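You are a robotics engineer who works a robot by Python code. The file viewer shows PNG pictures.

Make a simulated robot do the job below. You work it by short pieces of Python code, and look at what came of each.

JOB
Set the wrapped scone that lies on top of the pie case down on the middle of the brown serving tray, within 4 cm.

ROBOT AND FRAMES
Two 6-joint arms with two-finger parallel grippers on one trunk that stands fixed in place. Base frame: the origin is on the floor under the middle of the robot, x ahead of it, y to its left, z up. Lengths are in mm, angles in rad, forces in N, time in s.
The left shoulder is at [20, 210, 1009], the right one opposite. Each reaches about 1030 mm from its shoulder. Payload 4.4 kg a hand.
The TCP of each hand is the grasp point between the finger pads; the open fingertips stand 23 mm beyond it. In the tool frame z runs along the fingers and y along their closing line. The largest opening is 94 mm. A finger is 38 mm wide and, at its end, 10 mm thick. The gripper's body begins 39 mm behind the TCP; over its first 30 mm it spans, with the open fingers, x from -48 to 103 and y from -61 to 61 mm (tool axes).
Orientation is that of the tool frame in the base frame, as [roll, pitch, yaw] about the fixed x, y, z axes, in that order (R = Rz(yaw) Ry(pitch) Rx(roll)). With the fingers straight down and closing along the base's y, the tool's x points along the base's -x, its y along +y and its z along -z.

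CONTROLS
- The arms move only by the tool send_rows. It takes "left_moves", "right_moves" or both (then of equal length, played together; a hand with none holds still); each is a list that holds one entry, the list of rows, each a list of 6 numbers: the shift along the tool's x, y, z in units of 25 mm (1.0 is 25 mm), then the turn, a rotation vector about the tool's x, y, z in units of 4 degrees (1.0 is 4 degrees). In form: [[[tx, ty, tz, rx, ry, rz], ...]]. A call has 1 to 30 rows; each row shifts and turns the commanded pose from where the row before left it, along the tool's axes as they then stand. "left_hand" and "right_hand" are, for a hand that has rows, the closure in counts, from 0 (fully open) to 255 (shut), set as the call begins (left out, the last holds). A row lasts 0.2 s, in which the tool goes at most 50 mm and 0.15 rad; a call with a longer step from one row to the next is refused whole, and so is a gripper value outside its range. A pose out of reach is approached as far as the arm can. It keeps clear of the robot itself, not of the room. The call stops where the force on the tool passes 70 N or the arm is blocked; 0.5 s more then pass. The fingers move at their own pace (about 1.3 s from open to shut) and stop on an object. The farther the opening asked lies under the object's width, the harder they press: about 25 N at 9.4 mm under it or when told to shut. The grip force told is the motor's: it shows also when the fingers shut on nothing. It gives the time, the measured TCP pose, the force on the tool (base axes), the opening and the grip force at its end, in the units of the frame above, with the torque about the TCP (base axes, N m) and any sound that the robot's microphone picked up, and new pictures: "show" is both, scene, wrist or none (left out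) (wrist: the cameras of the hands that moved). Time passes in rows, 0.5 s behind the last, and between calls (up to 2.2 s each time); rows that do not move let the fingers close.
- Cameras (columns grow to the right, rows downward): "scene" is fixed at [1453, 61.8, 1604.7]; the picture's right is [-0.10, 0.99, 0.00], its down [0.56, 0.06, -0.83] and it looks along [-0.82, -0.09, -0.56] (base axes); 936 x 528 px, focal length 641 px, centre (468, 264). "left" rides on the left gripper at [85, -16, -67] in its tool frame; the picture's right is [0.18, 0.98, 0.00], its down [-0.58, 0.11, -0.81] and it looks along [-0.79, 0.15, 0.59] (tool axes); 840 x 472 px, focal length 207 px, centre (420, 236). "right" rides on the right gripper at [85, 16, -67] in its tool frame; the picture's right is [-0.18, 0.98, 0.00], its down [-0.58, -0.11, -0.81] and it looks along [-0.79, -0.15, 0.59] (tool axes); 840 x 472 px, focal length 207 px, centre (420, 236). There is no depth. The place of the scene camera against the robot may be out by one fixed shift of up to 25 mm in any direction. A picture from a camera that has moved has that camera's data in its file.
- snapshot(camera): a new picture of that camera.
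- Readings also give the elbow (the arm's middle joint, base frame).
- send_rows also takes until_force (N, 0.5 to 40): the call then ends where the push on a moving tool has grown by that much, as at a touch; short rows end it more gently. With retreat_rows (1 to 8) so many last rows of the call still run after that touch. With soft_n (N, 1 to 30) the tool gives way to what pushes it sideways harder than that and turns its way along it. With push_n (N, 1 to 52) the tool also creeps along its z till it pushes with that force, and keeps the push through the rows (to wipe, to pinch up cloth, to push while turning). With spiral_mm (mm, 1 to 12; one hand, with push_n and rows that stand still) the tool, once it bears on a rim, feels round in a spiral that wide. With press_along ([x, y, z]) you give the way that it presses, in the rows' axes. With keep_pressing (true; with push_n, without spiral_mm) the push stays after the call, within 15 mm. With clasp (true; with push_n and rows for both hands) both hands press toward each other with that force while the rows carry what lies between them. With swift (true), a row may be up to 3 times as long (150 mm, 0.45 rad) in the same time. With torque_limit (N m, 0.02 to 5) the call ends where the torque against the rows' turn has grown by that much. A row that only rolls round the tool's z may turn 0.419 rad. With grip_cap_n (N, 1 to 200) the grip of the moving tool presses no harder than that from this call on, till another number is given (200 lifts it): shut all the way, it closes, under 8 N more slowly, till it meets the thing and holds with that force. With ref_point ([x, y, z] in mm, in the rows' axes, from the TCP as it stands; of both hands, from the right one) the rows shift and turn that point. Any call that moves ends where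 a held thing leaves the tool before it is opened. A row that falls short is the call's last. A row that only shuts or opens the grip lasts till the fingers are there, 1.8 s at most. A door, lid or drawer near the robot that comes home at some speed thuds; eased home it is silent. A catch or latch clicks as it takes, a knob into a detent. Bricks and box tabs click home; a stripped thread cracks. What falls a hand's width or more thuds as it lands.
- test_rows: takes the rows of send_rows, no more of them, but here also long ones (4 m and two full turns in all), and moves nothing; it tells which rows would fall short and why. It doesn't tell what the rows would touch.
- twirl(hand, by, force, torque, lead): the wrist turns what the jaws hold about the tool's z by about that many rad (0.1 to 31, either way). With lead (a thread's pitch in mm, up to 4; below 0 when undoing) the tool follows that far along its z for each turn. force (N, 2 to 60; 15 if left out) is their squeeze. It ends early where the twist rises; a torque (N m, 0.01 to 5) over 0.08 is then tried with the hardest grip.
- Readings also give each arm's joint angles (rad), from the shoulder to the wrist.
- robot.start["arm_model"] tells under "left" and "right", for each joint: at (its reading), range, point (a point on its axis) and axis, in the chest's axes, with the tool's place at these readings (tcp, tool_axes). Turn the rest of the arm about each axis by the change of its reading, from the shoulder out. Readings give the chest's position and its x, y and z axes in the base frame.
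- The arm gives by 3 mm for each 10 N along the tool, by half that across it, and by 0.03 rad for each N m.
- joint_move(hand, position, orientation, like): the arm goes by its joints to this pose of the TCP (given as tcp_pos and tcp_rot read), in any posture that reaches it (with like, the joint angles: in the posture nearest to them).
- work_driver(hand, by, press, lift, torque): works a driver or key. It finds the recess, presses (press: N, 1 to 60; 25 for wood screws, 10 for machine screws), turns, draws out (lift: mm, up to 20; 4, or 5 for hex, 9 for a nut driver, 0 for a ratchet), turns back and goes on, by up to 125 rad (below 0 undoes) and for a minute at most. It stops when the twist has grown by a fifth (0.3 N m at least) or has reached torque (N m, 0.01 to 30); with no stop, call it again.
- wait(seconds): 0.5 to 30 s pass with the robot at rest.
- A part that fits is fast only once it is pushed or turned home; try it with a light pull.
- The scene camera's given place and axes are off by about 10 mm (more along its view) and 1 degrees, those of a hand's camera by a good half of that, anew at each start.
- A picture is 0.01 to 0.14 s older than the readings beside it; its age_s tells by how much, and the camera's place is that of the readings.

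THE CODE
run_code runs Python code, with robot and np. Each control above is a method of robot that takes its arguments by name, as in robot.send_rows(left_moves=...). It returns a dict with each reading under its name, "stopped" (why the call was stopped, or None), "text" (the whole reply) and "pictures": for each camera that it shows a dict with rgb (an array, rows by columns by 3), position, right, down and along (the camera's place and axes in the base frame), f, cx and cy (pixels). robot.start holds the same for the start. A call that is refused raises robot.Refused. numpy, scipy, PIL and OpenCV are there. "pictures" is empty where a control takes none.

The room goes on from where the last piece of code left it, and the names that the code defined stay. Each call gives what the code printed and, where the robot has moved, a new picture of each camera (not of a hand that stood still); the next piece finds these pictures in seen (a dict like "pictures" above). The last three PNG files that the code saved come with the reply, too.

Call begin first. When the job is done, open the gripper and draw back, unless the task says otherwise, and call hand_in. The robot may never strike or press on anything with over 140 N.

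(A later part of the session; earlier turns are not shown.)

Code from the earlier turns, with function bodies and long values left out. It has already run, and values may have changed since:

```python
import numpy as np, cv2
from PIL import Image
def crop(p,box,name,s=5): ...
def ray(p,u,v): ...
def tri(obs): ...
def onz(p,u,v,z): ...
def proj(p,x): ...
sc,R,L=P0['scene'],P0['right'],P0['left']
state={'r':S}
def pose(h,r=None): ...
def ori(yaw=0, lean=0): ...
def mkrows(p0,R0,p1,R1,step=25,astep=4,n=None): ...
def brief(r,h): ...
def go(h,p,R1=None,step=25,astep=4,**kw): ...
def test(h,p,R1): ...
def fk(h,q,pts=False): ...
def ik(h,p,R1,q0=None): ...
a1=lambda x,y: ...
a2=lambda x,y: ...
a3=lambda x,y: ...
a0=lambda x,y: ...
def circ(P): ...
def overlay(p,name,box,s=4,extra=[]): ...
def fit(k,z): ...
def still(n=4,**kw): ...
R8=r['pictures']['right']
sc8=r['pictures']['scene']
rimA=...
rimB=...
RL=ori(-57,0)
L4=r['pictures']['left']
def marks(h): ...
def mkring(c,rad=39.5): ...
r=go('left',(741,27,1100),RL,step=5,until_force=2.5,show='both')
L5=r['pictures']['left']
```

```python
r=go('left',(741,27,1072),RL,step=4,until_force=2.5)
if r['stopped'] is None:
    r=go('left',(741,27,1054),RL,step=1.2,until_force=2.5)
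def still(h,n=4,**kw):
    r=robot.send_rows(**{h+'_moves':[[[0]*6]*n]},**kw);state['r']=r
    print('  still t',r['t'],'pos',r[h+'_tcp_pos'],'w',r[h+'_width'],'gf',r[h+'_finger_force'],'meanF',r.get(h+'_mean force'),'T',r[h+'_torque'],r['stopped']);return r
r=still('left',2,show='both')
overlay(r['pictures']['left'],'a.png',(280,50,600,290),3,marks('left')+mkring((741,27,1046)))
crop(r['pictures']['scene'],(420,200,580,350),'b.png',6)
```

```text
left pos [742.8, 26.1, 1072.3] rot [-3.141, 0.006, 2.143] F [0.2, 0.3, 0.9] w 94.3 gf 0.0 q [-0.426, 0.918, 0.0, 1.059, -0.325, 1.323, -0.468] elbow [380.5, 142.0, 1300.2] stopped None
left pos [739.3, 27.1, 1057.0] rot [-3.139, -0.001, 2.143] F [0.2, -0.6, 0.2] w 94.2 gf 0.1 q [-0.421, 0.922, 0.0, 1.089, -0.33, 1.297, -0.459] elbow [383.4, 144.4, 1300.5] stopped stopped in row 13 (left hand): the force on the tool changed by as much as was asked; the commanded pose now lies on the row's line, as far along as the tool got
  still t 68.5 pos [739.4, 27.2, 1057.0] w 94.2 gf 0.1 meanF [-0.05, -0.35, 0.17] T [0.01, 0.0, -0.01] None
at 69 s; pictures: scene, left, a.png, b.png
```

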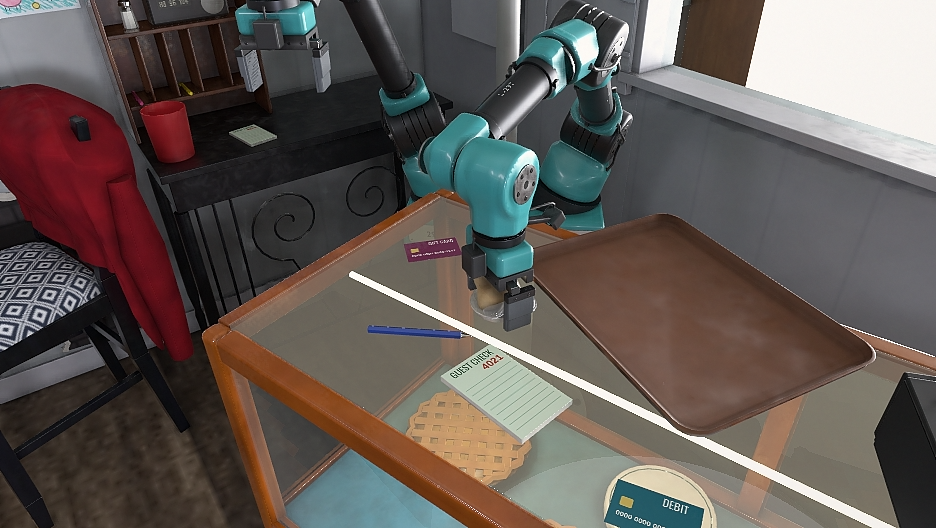

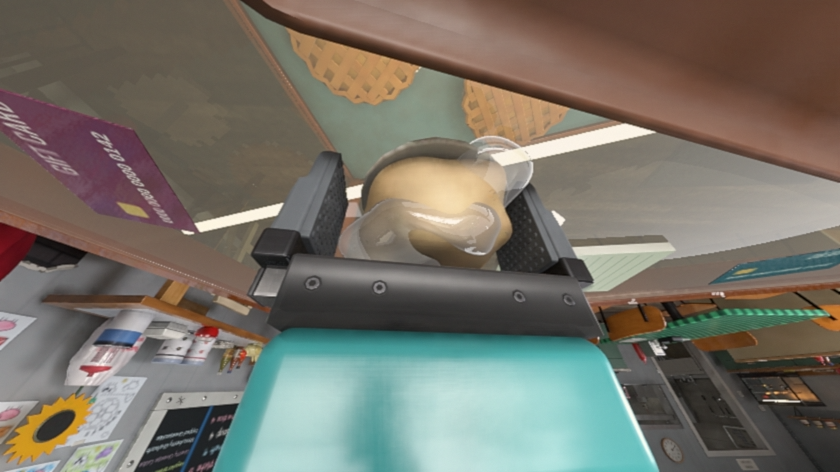

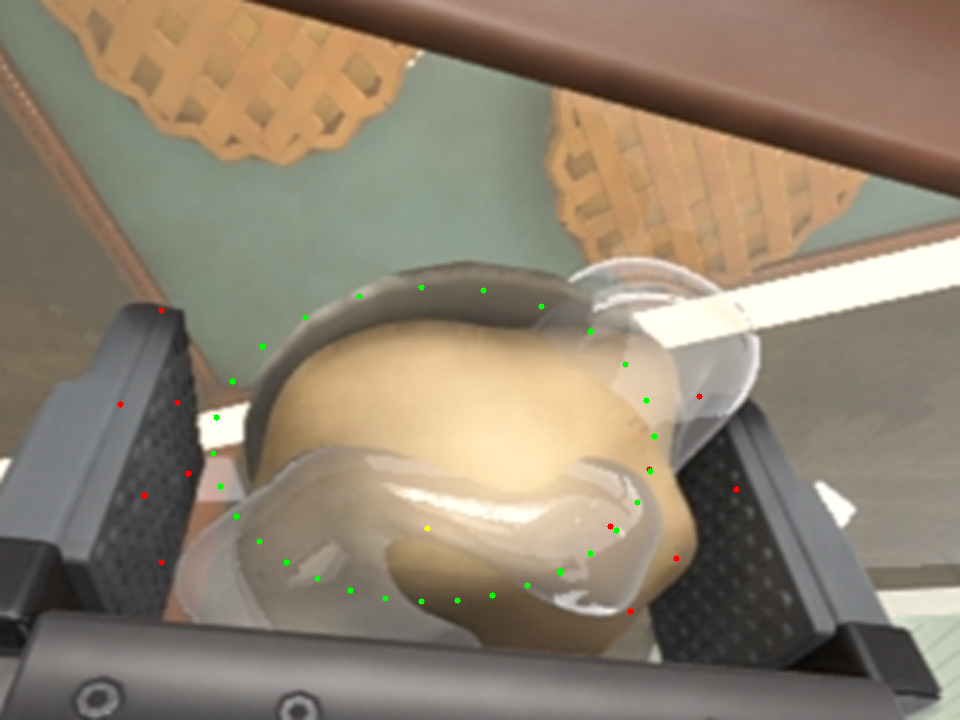

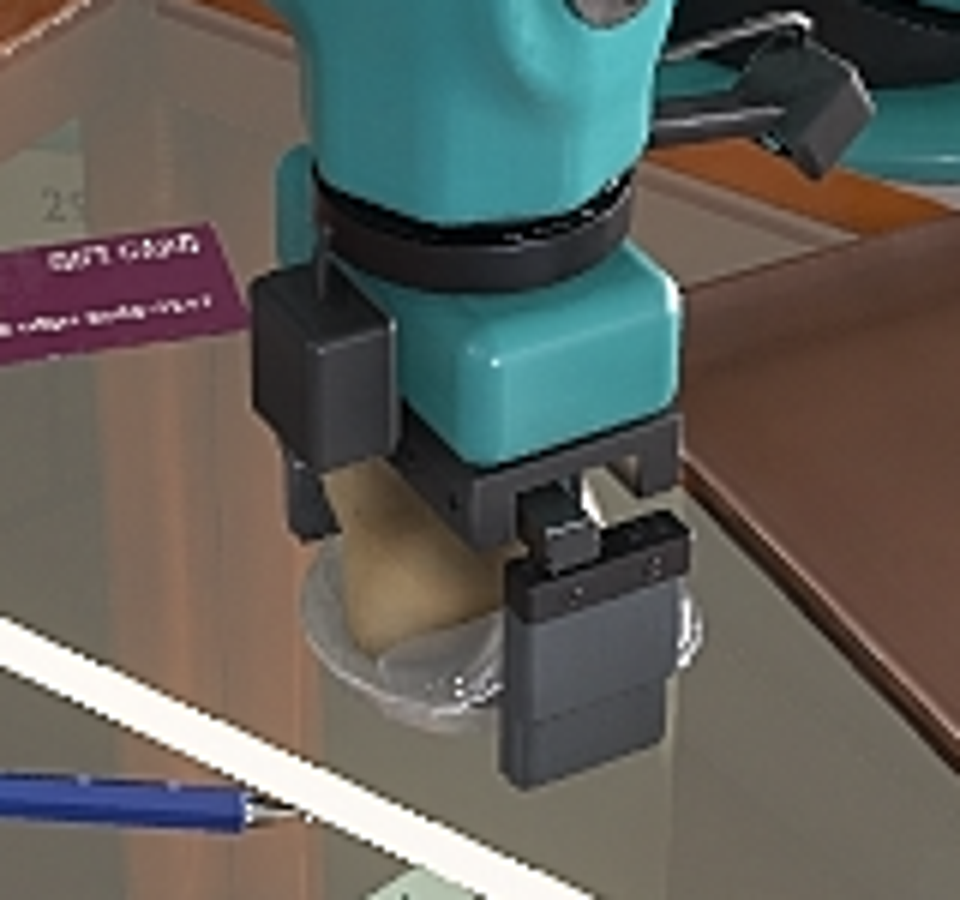

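```python
r=robot.send_rows(left_moves=[[[0,0,-.04,0,0,0]]*2]);state['r']=r;brief(r,'left')
r=still('left',9,left_hand=255,grip_cap_n=9)
p,_=pose('left')
r=go('left',p+[0,0,12],step=3)
r=still('left',2,show='both')
overlay(r['pictures']['left'],'a.png',(280,50,600,290),3,[])
crop(r['pictures']['scene'],(420,200,580,350),'b.png',6)
```

```text
left pos [740.7, 25.5, 1061.6] rot [-3.138, -0.001, 2.143] F [-0.2, 0.1, -0.5] w 94.3 gf 0.0 q [-0.424, 0.922, 0.0, 1.082, -0.328, 1.304, -0.461] elbow [383.5, 143.7, 1298.0] stopped None
  still t 72.5 pos [741.0, 25.8, 1061.6] w 72.5 gf 6.5 meanF [-0.02, -0.04, 0.37] T [-0.02, 0.03, -0.04] None
left pos [740.3, 27.0, 1072.8] rot [3.142, -0.008, 2.153] F [0.1, -1.0, -1.6] w 69.8 gf 7.1 q [-0.428, 0.922, 0.0, 1.054, -0.33, 1.337, -0.457] elbow [383.3, 140.3, 1298.2] stopped None
  still t 74.7 pos [740.4, 27.0, 1072.9] w 69.3 gf 7.1 meanF [0.15, -0.08, -0.79] T [-0.03, 0.01, 0.01] None
at 75 s; pictures: scene, left, a.png, b.png
```

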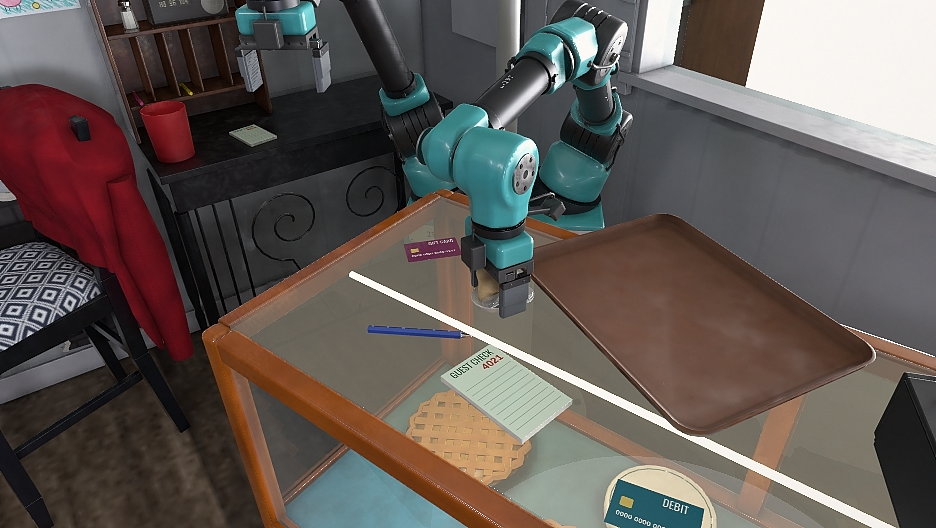

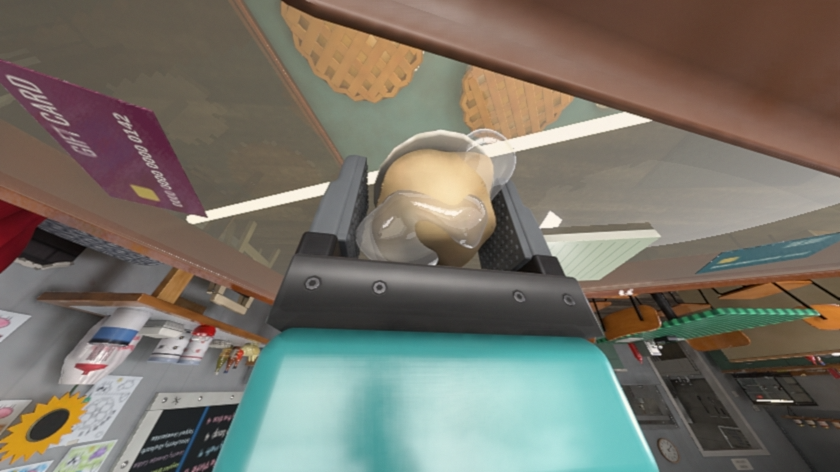

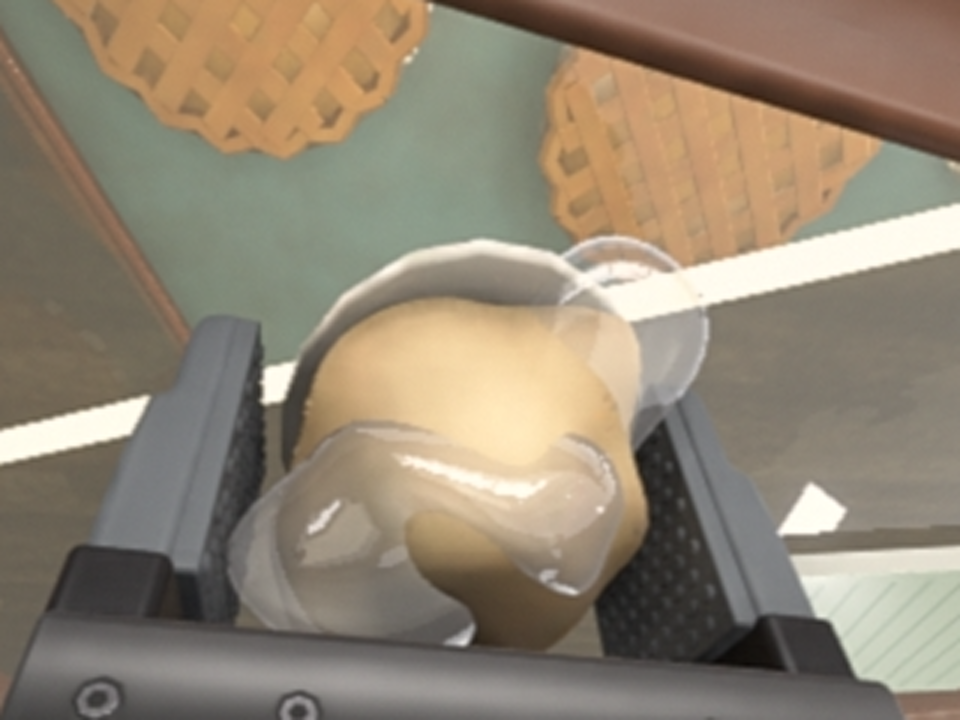

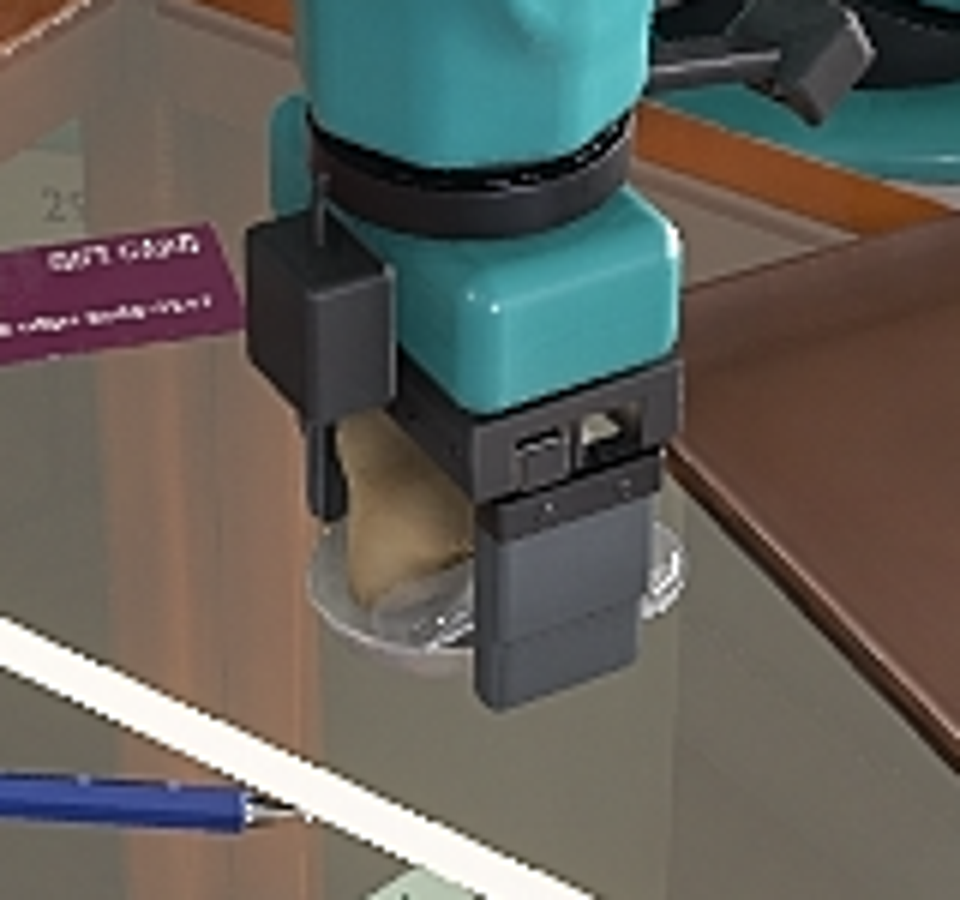

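```python
def ok(r): assert r['stopped'] is None and r['left_width']>60,(r['stopped'],r['left_width'])
r=go('left',(740,27,1108),RL,step=6);ok(r)
p0,R0=pose('left');p1=np.array([726,268,1108.]);n=18
s=(1-np.cos(np.linspace(0,np.pi,n+1)))/2
rows=[[*map(float,R0.inv().apply((p1-p0)*(s[i+1]-s[i]))/25),0,0,0] for i in range(n)]
r=robot.send_rows(left_moves=[rows]);state['r']=r;brief(r,'left');ok(r)
r=go('left',(726,268,1078),RL,step=6,show='both');ok(r)
overlay(r['pictures']['left'],'a.png',(280,50,600,290),3,[])
crop(r['pictures']['scene'],(490,130,900,450),'b.png',3)
```

```text
left pos [741.6, 25.8, 1107.8] rot [-3.138, 0.0, 2.141] F [-1.0, 0.1, -0.5] w 68.9 gf 7.3 q [-0.442, 0.913, 0.0, 0.976, -0.314, 1.417, -0.483] elbow [377.7, 138.1, 1304.3] stopped None
left pos [724.0, 268.6, 1108.5] rot [-3.138, 0.0, 2.143] F [-0.4, -0.3, -0.6] w 68.8 gf 7.4 q [-0.148, 0.695, 0.0, 1.194, -0.353, 1.326, -0.75] elbow [345.9, 280.7, 1339.3] stopped None
left pos [726.6, 267.0, 1076.0] rot [-3.138, 0.0, 2.143] F [-0.4, 0.0, -0.9] w 68.8 gf 7.2 q [-0.134, 0.71, 0.0, 1.244, -0.361, 1.26, -0.74] elbow [353.1, 278.0, 1331.7] stopped None
at 82 s; pictures: scene, left, a.png, b.png
```

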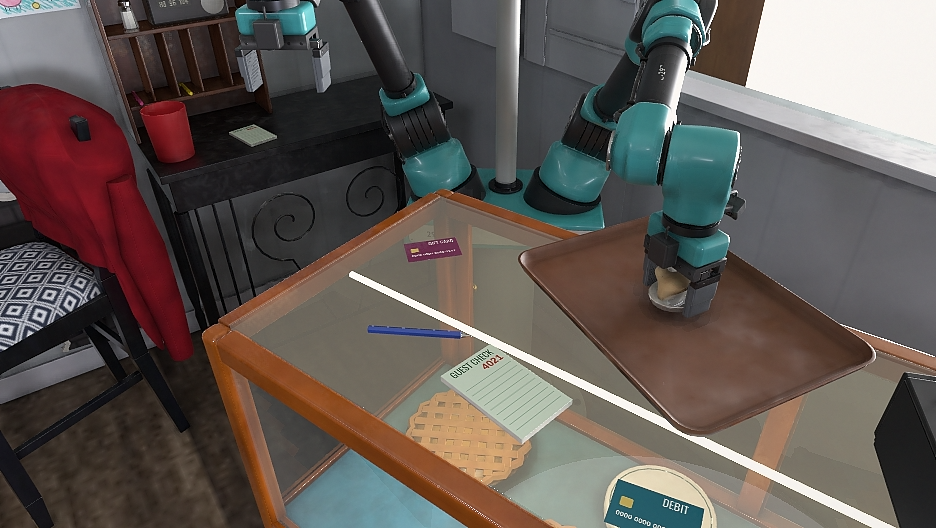

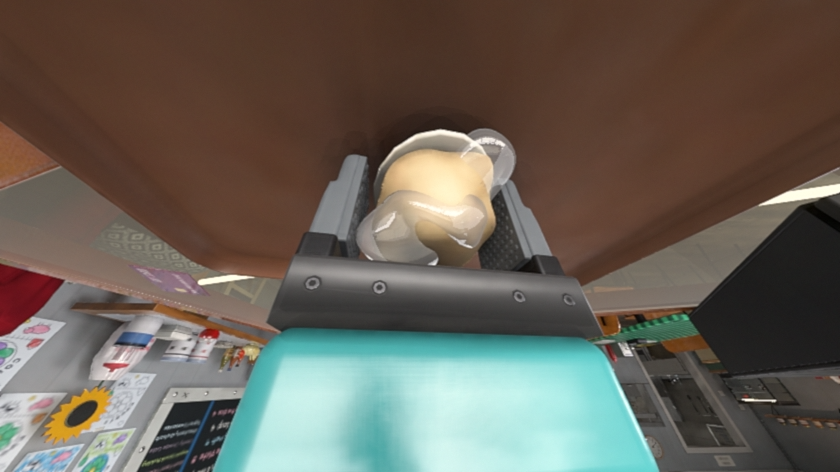

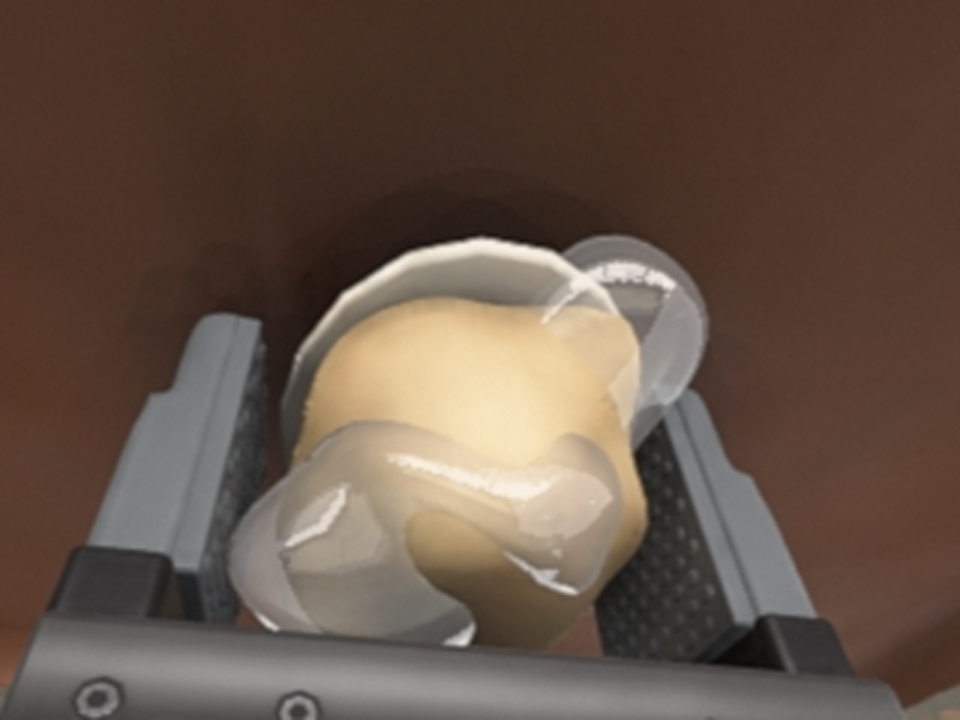

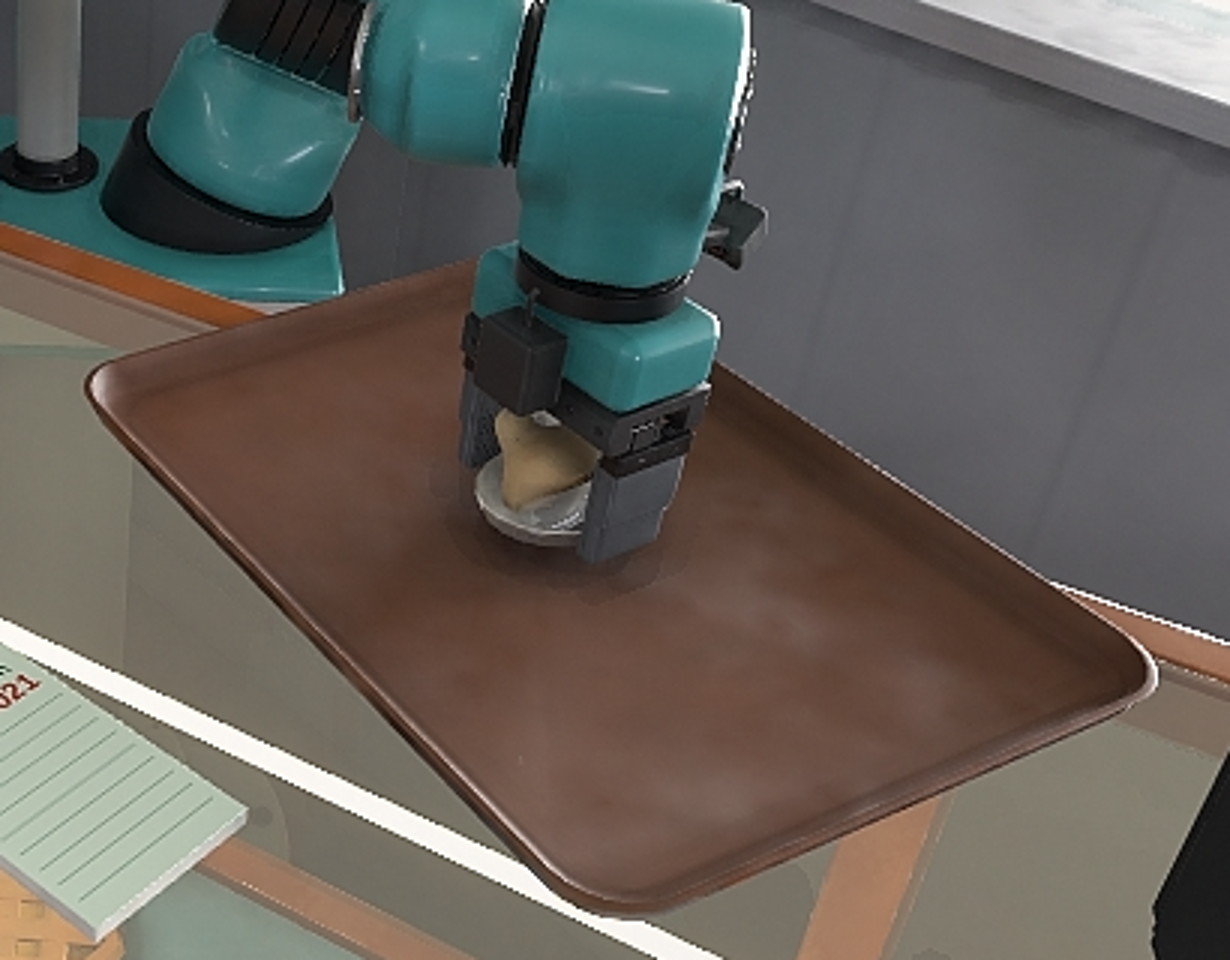

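```python
r=go('left',(726.5,268,1061),RL,step=1,until_force=1.8)
r=still('left',4,show='both')
crop(r['pictures']['scene'],(610,230,760,350),'b.png',6)
```

```text
left pos [724.1, 269.3, 1064.8] rot [-3.14, 0.001, 2.148] F [-0.3, 0.0, 0.3] w 68.8 gf 7.0 q [-0.126, 0.712, 0.0, 1.269, -0.367, 1.227, -0.731] elbow [352.9, 280.1, 1328.9] stopped stopped in row 15 (left hand): the force on the tool changed by as much as was asked; the commanded pose now lies on the row's line, as far along as the tool got
  still t 86.7 pos [724.1, 269.2, 1064.8] w 68.8 gf 8.1 meanF [0.18, 0.27, -0.17] T [0.0, 0.0, 0.0] None
at 87 s; pictures: scene, left, b.png
```

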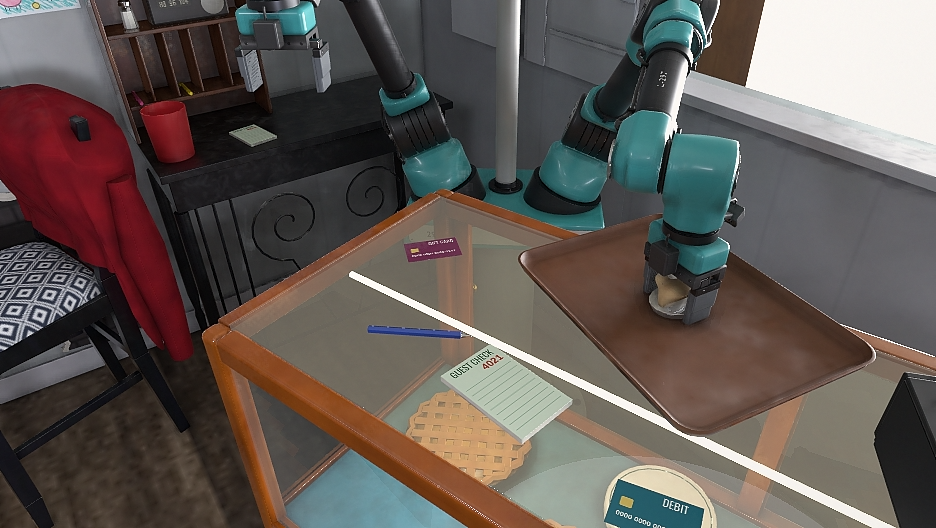

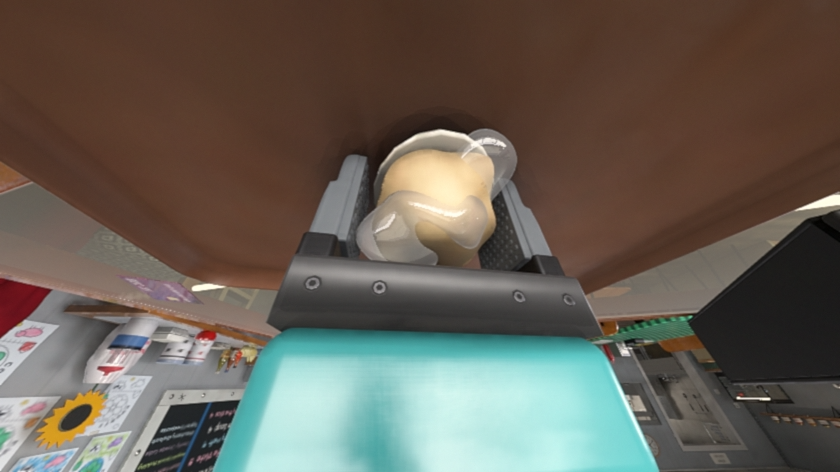

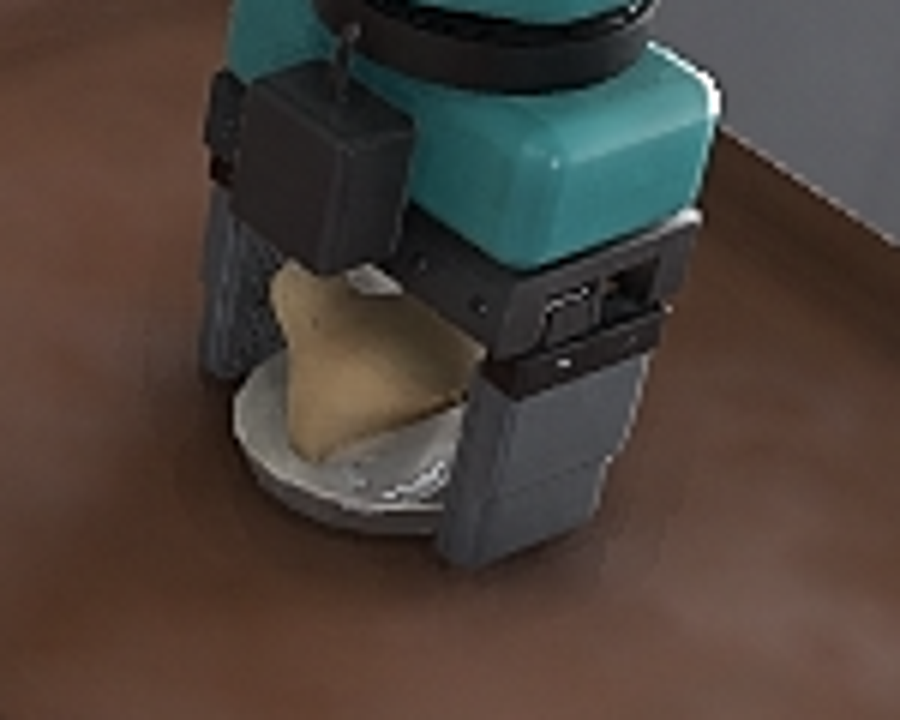

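```python
r=still('left',7,left_hand=0)
assert r['left_width']>92
p,_=pose('left')
r=go('left',p+[0,0,70],step=5,until_force=3,show='both')
crop(r['pictures']['scene'],(610,230,760,350),'b.png',6)
```

```text
still t 88.7 pos [724.1, 269.3, 1064.8] w 94.0 gf 0.0 meanF [0.1, -0.12, -0.01] T [0.0, 0.01, 0.03] None
left pos [724.6, 268.9, 1136.5] rot [-3.139, 0.002, 2.147] F [0.5, 0.2, 0.5] w 94.0 gf 0.1 q [-0.162, 0.688, 0.0, 1.133, -0.347, 1.391, -0.756] elbow [343.6, 275.2, 1343.9] stopped None
at 92 s; pictures: scene, left, b.png
```

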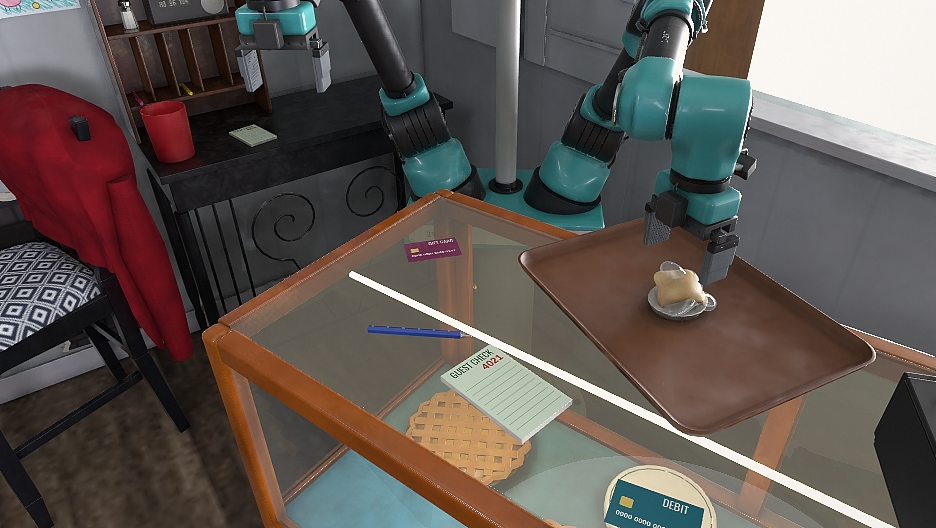

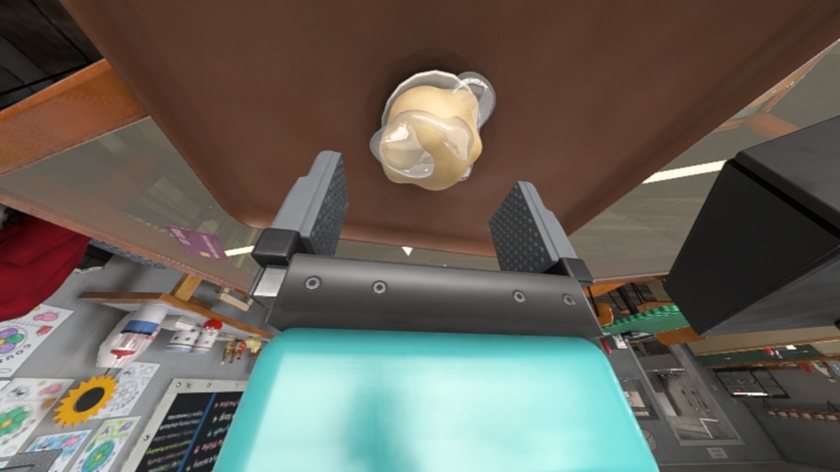

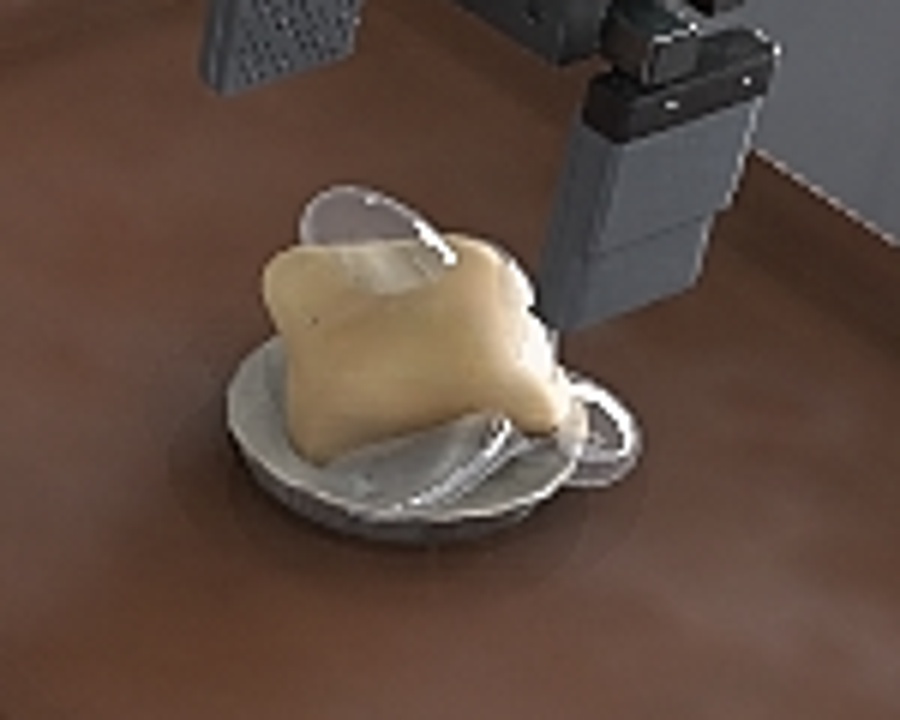

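```python
r=go('left',(690,260,1220),ori(-45,0),step=15)
r=go('left',(520,200,1335),ori(0,0),step=18,astep=3.5)
r=robot.wait(seconds=2);state['r']=r
scF=robot.snapshot(camera='scene')['pictures']['scene'];LF=robot.snapshot(camera='left')['pictures']['left']
rim=[(scF,610+x/6-.5,230+y/6-.5) for x,y in [(250,355),(228,400),(245,445),(300,490),(360,515),(440,520),(520,505),(570,470),(583,430)]]
c,rad=circ([onz(*o,1052) for o in rim]);t=fit('S',1060)[0]
print('scone',c,rad,'tray',t[:2],'offset mm',np.linalg.norm(c-t[:2]).round(1))
Image.fromarray(((sc['rgb'].astype(float)+scF['rgb'])/2).astype(np.uint8)).save('a.png')
crop(scF,(490,190,900,450),'b.png',3)
```

```text
left pos [690.3, 259.4, 1221.6] rot [3.135, 0.001, 2.357] F [-0.2, -0.5, -0.7] w 94.0 gf 0.1 q [-0.229, 0.597, 0.0, 1.1, -0.347, 1.529, -0.527] elbow [309.2, 270.3, 1374.1] stopped None
left pos [520.9, 200.2, 1333.1] rot [-3.139, -0.004, -3.14] F [-0.1, 0.1, 0.4] w 94.0 gf 0.2 q [-0.473, 0.246, 0.0, 1.426, -0.309, 1.634, 0.48] elbow [156.8, 293.1, 1449.8] stopped None
scone [698.4 281.4] 40.1 tray [709.23 280.26] offset mm 10.9
at 99 s; pictures: scene, left, a.png, b.png
```

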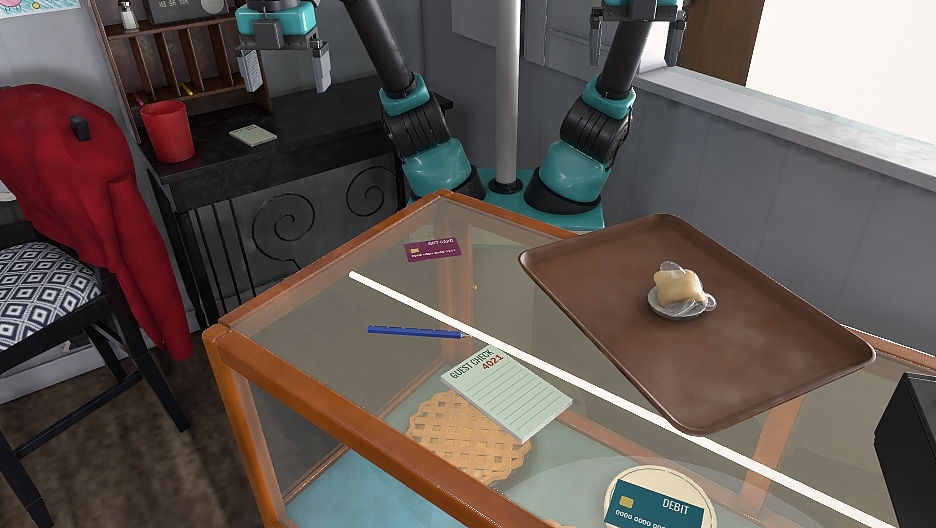

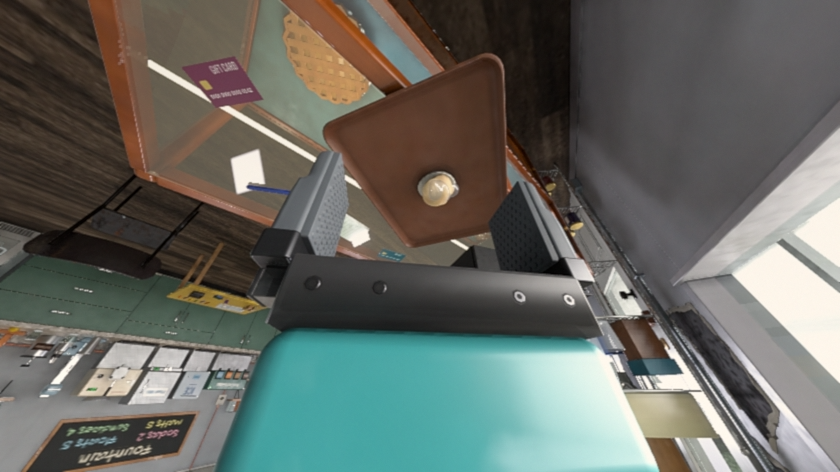

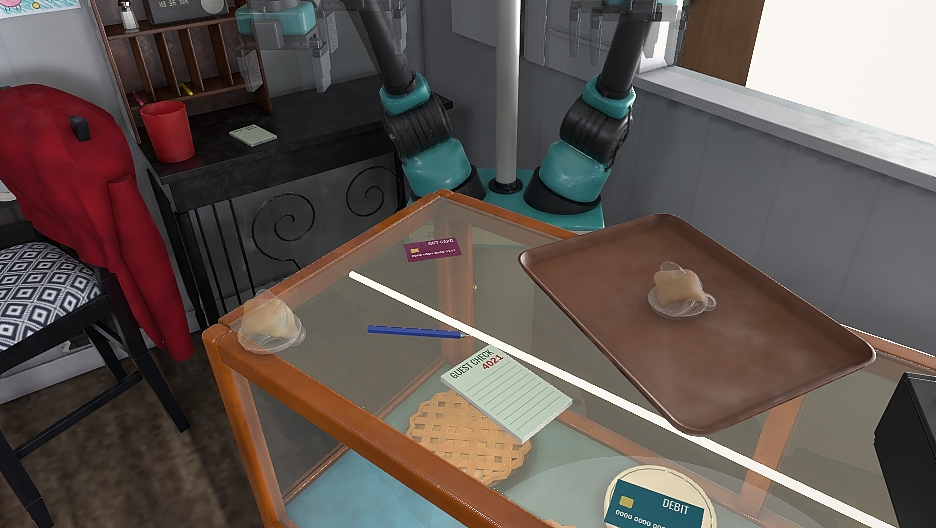

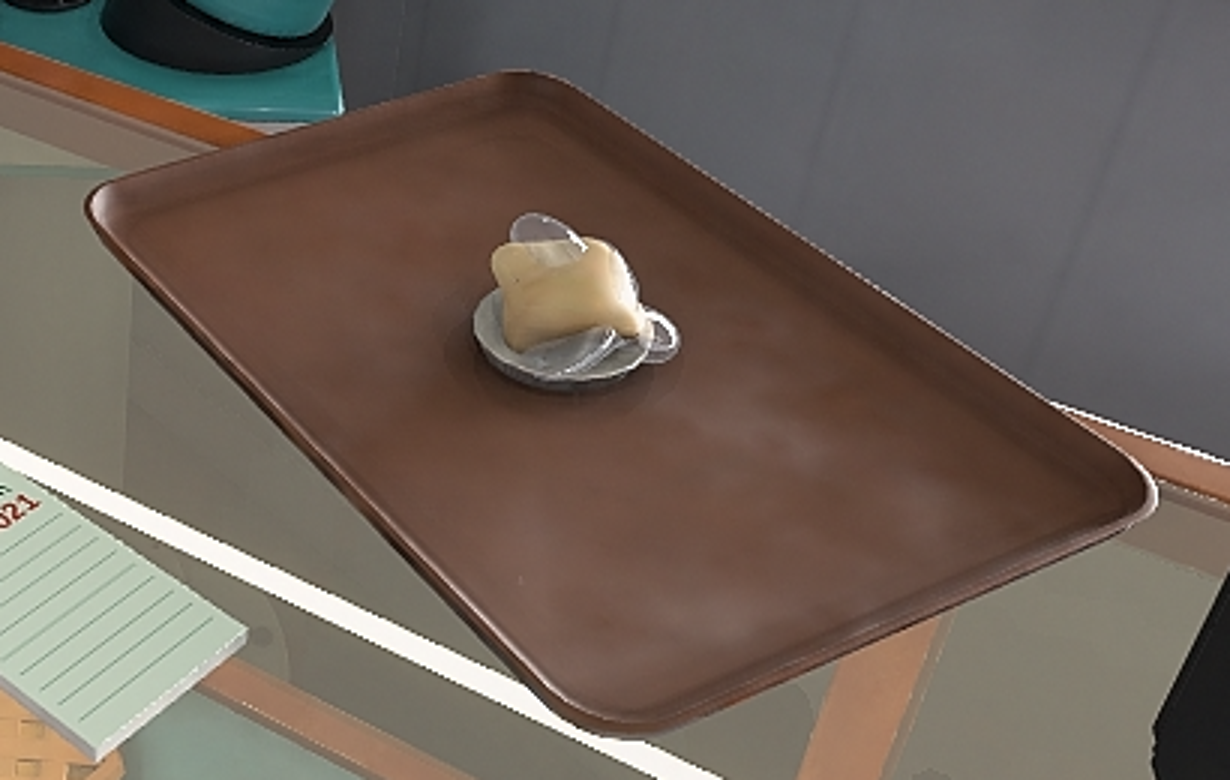

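Request:
hand_in()

```text
Handed in.
```

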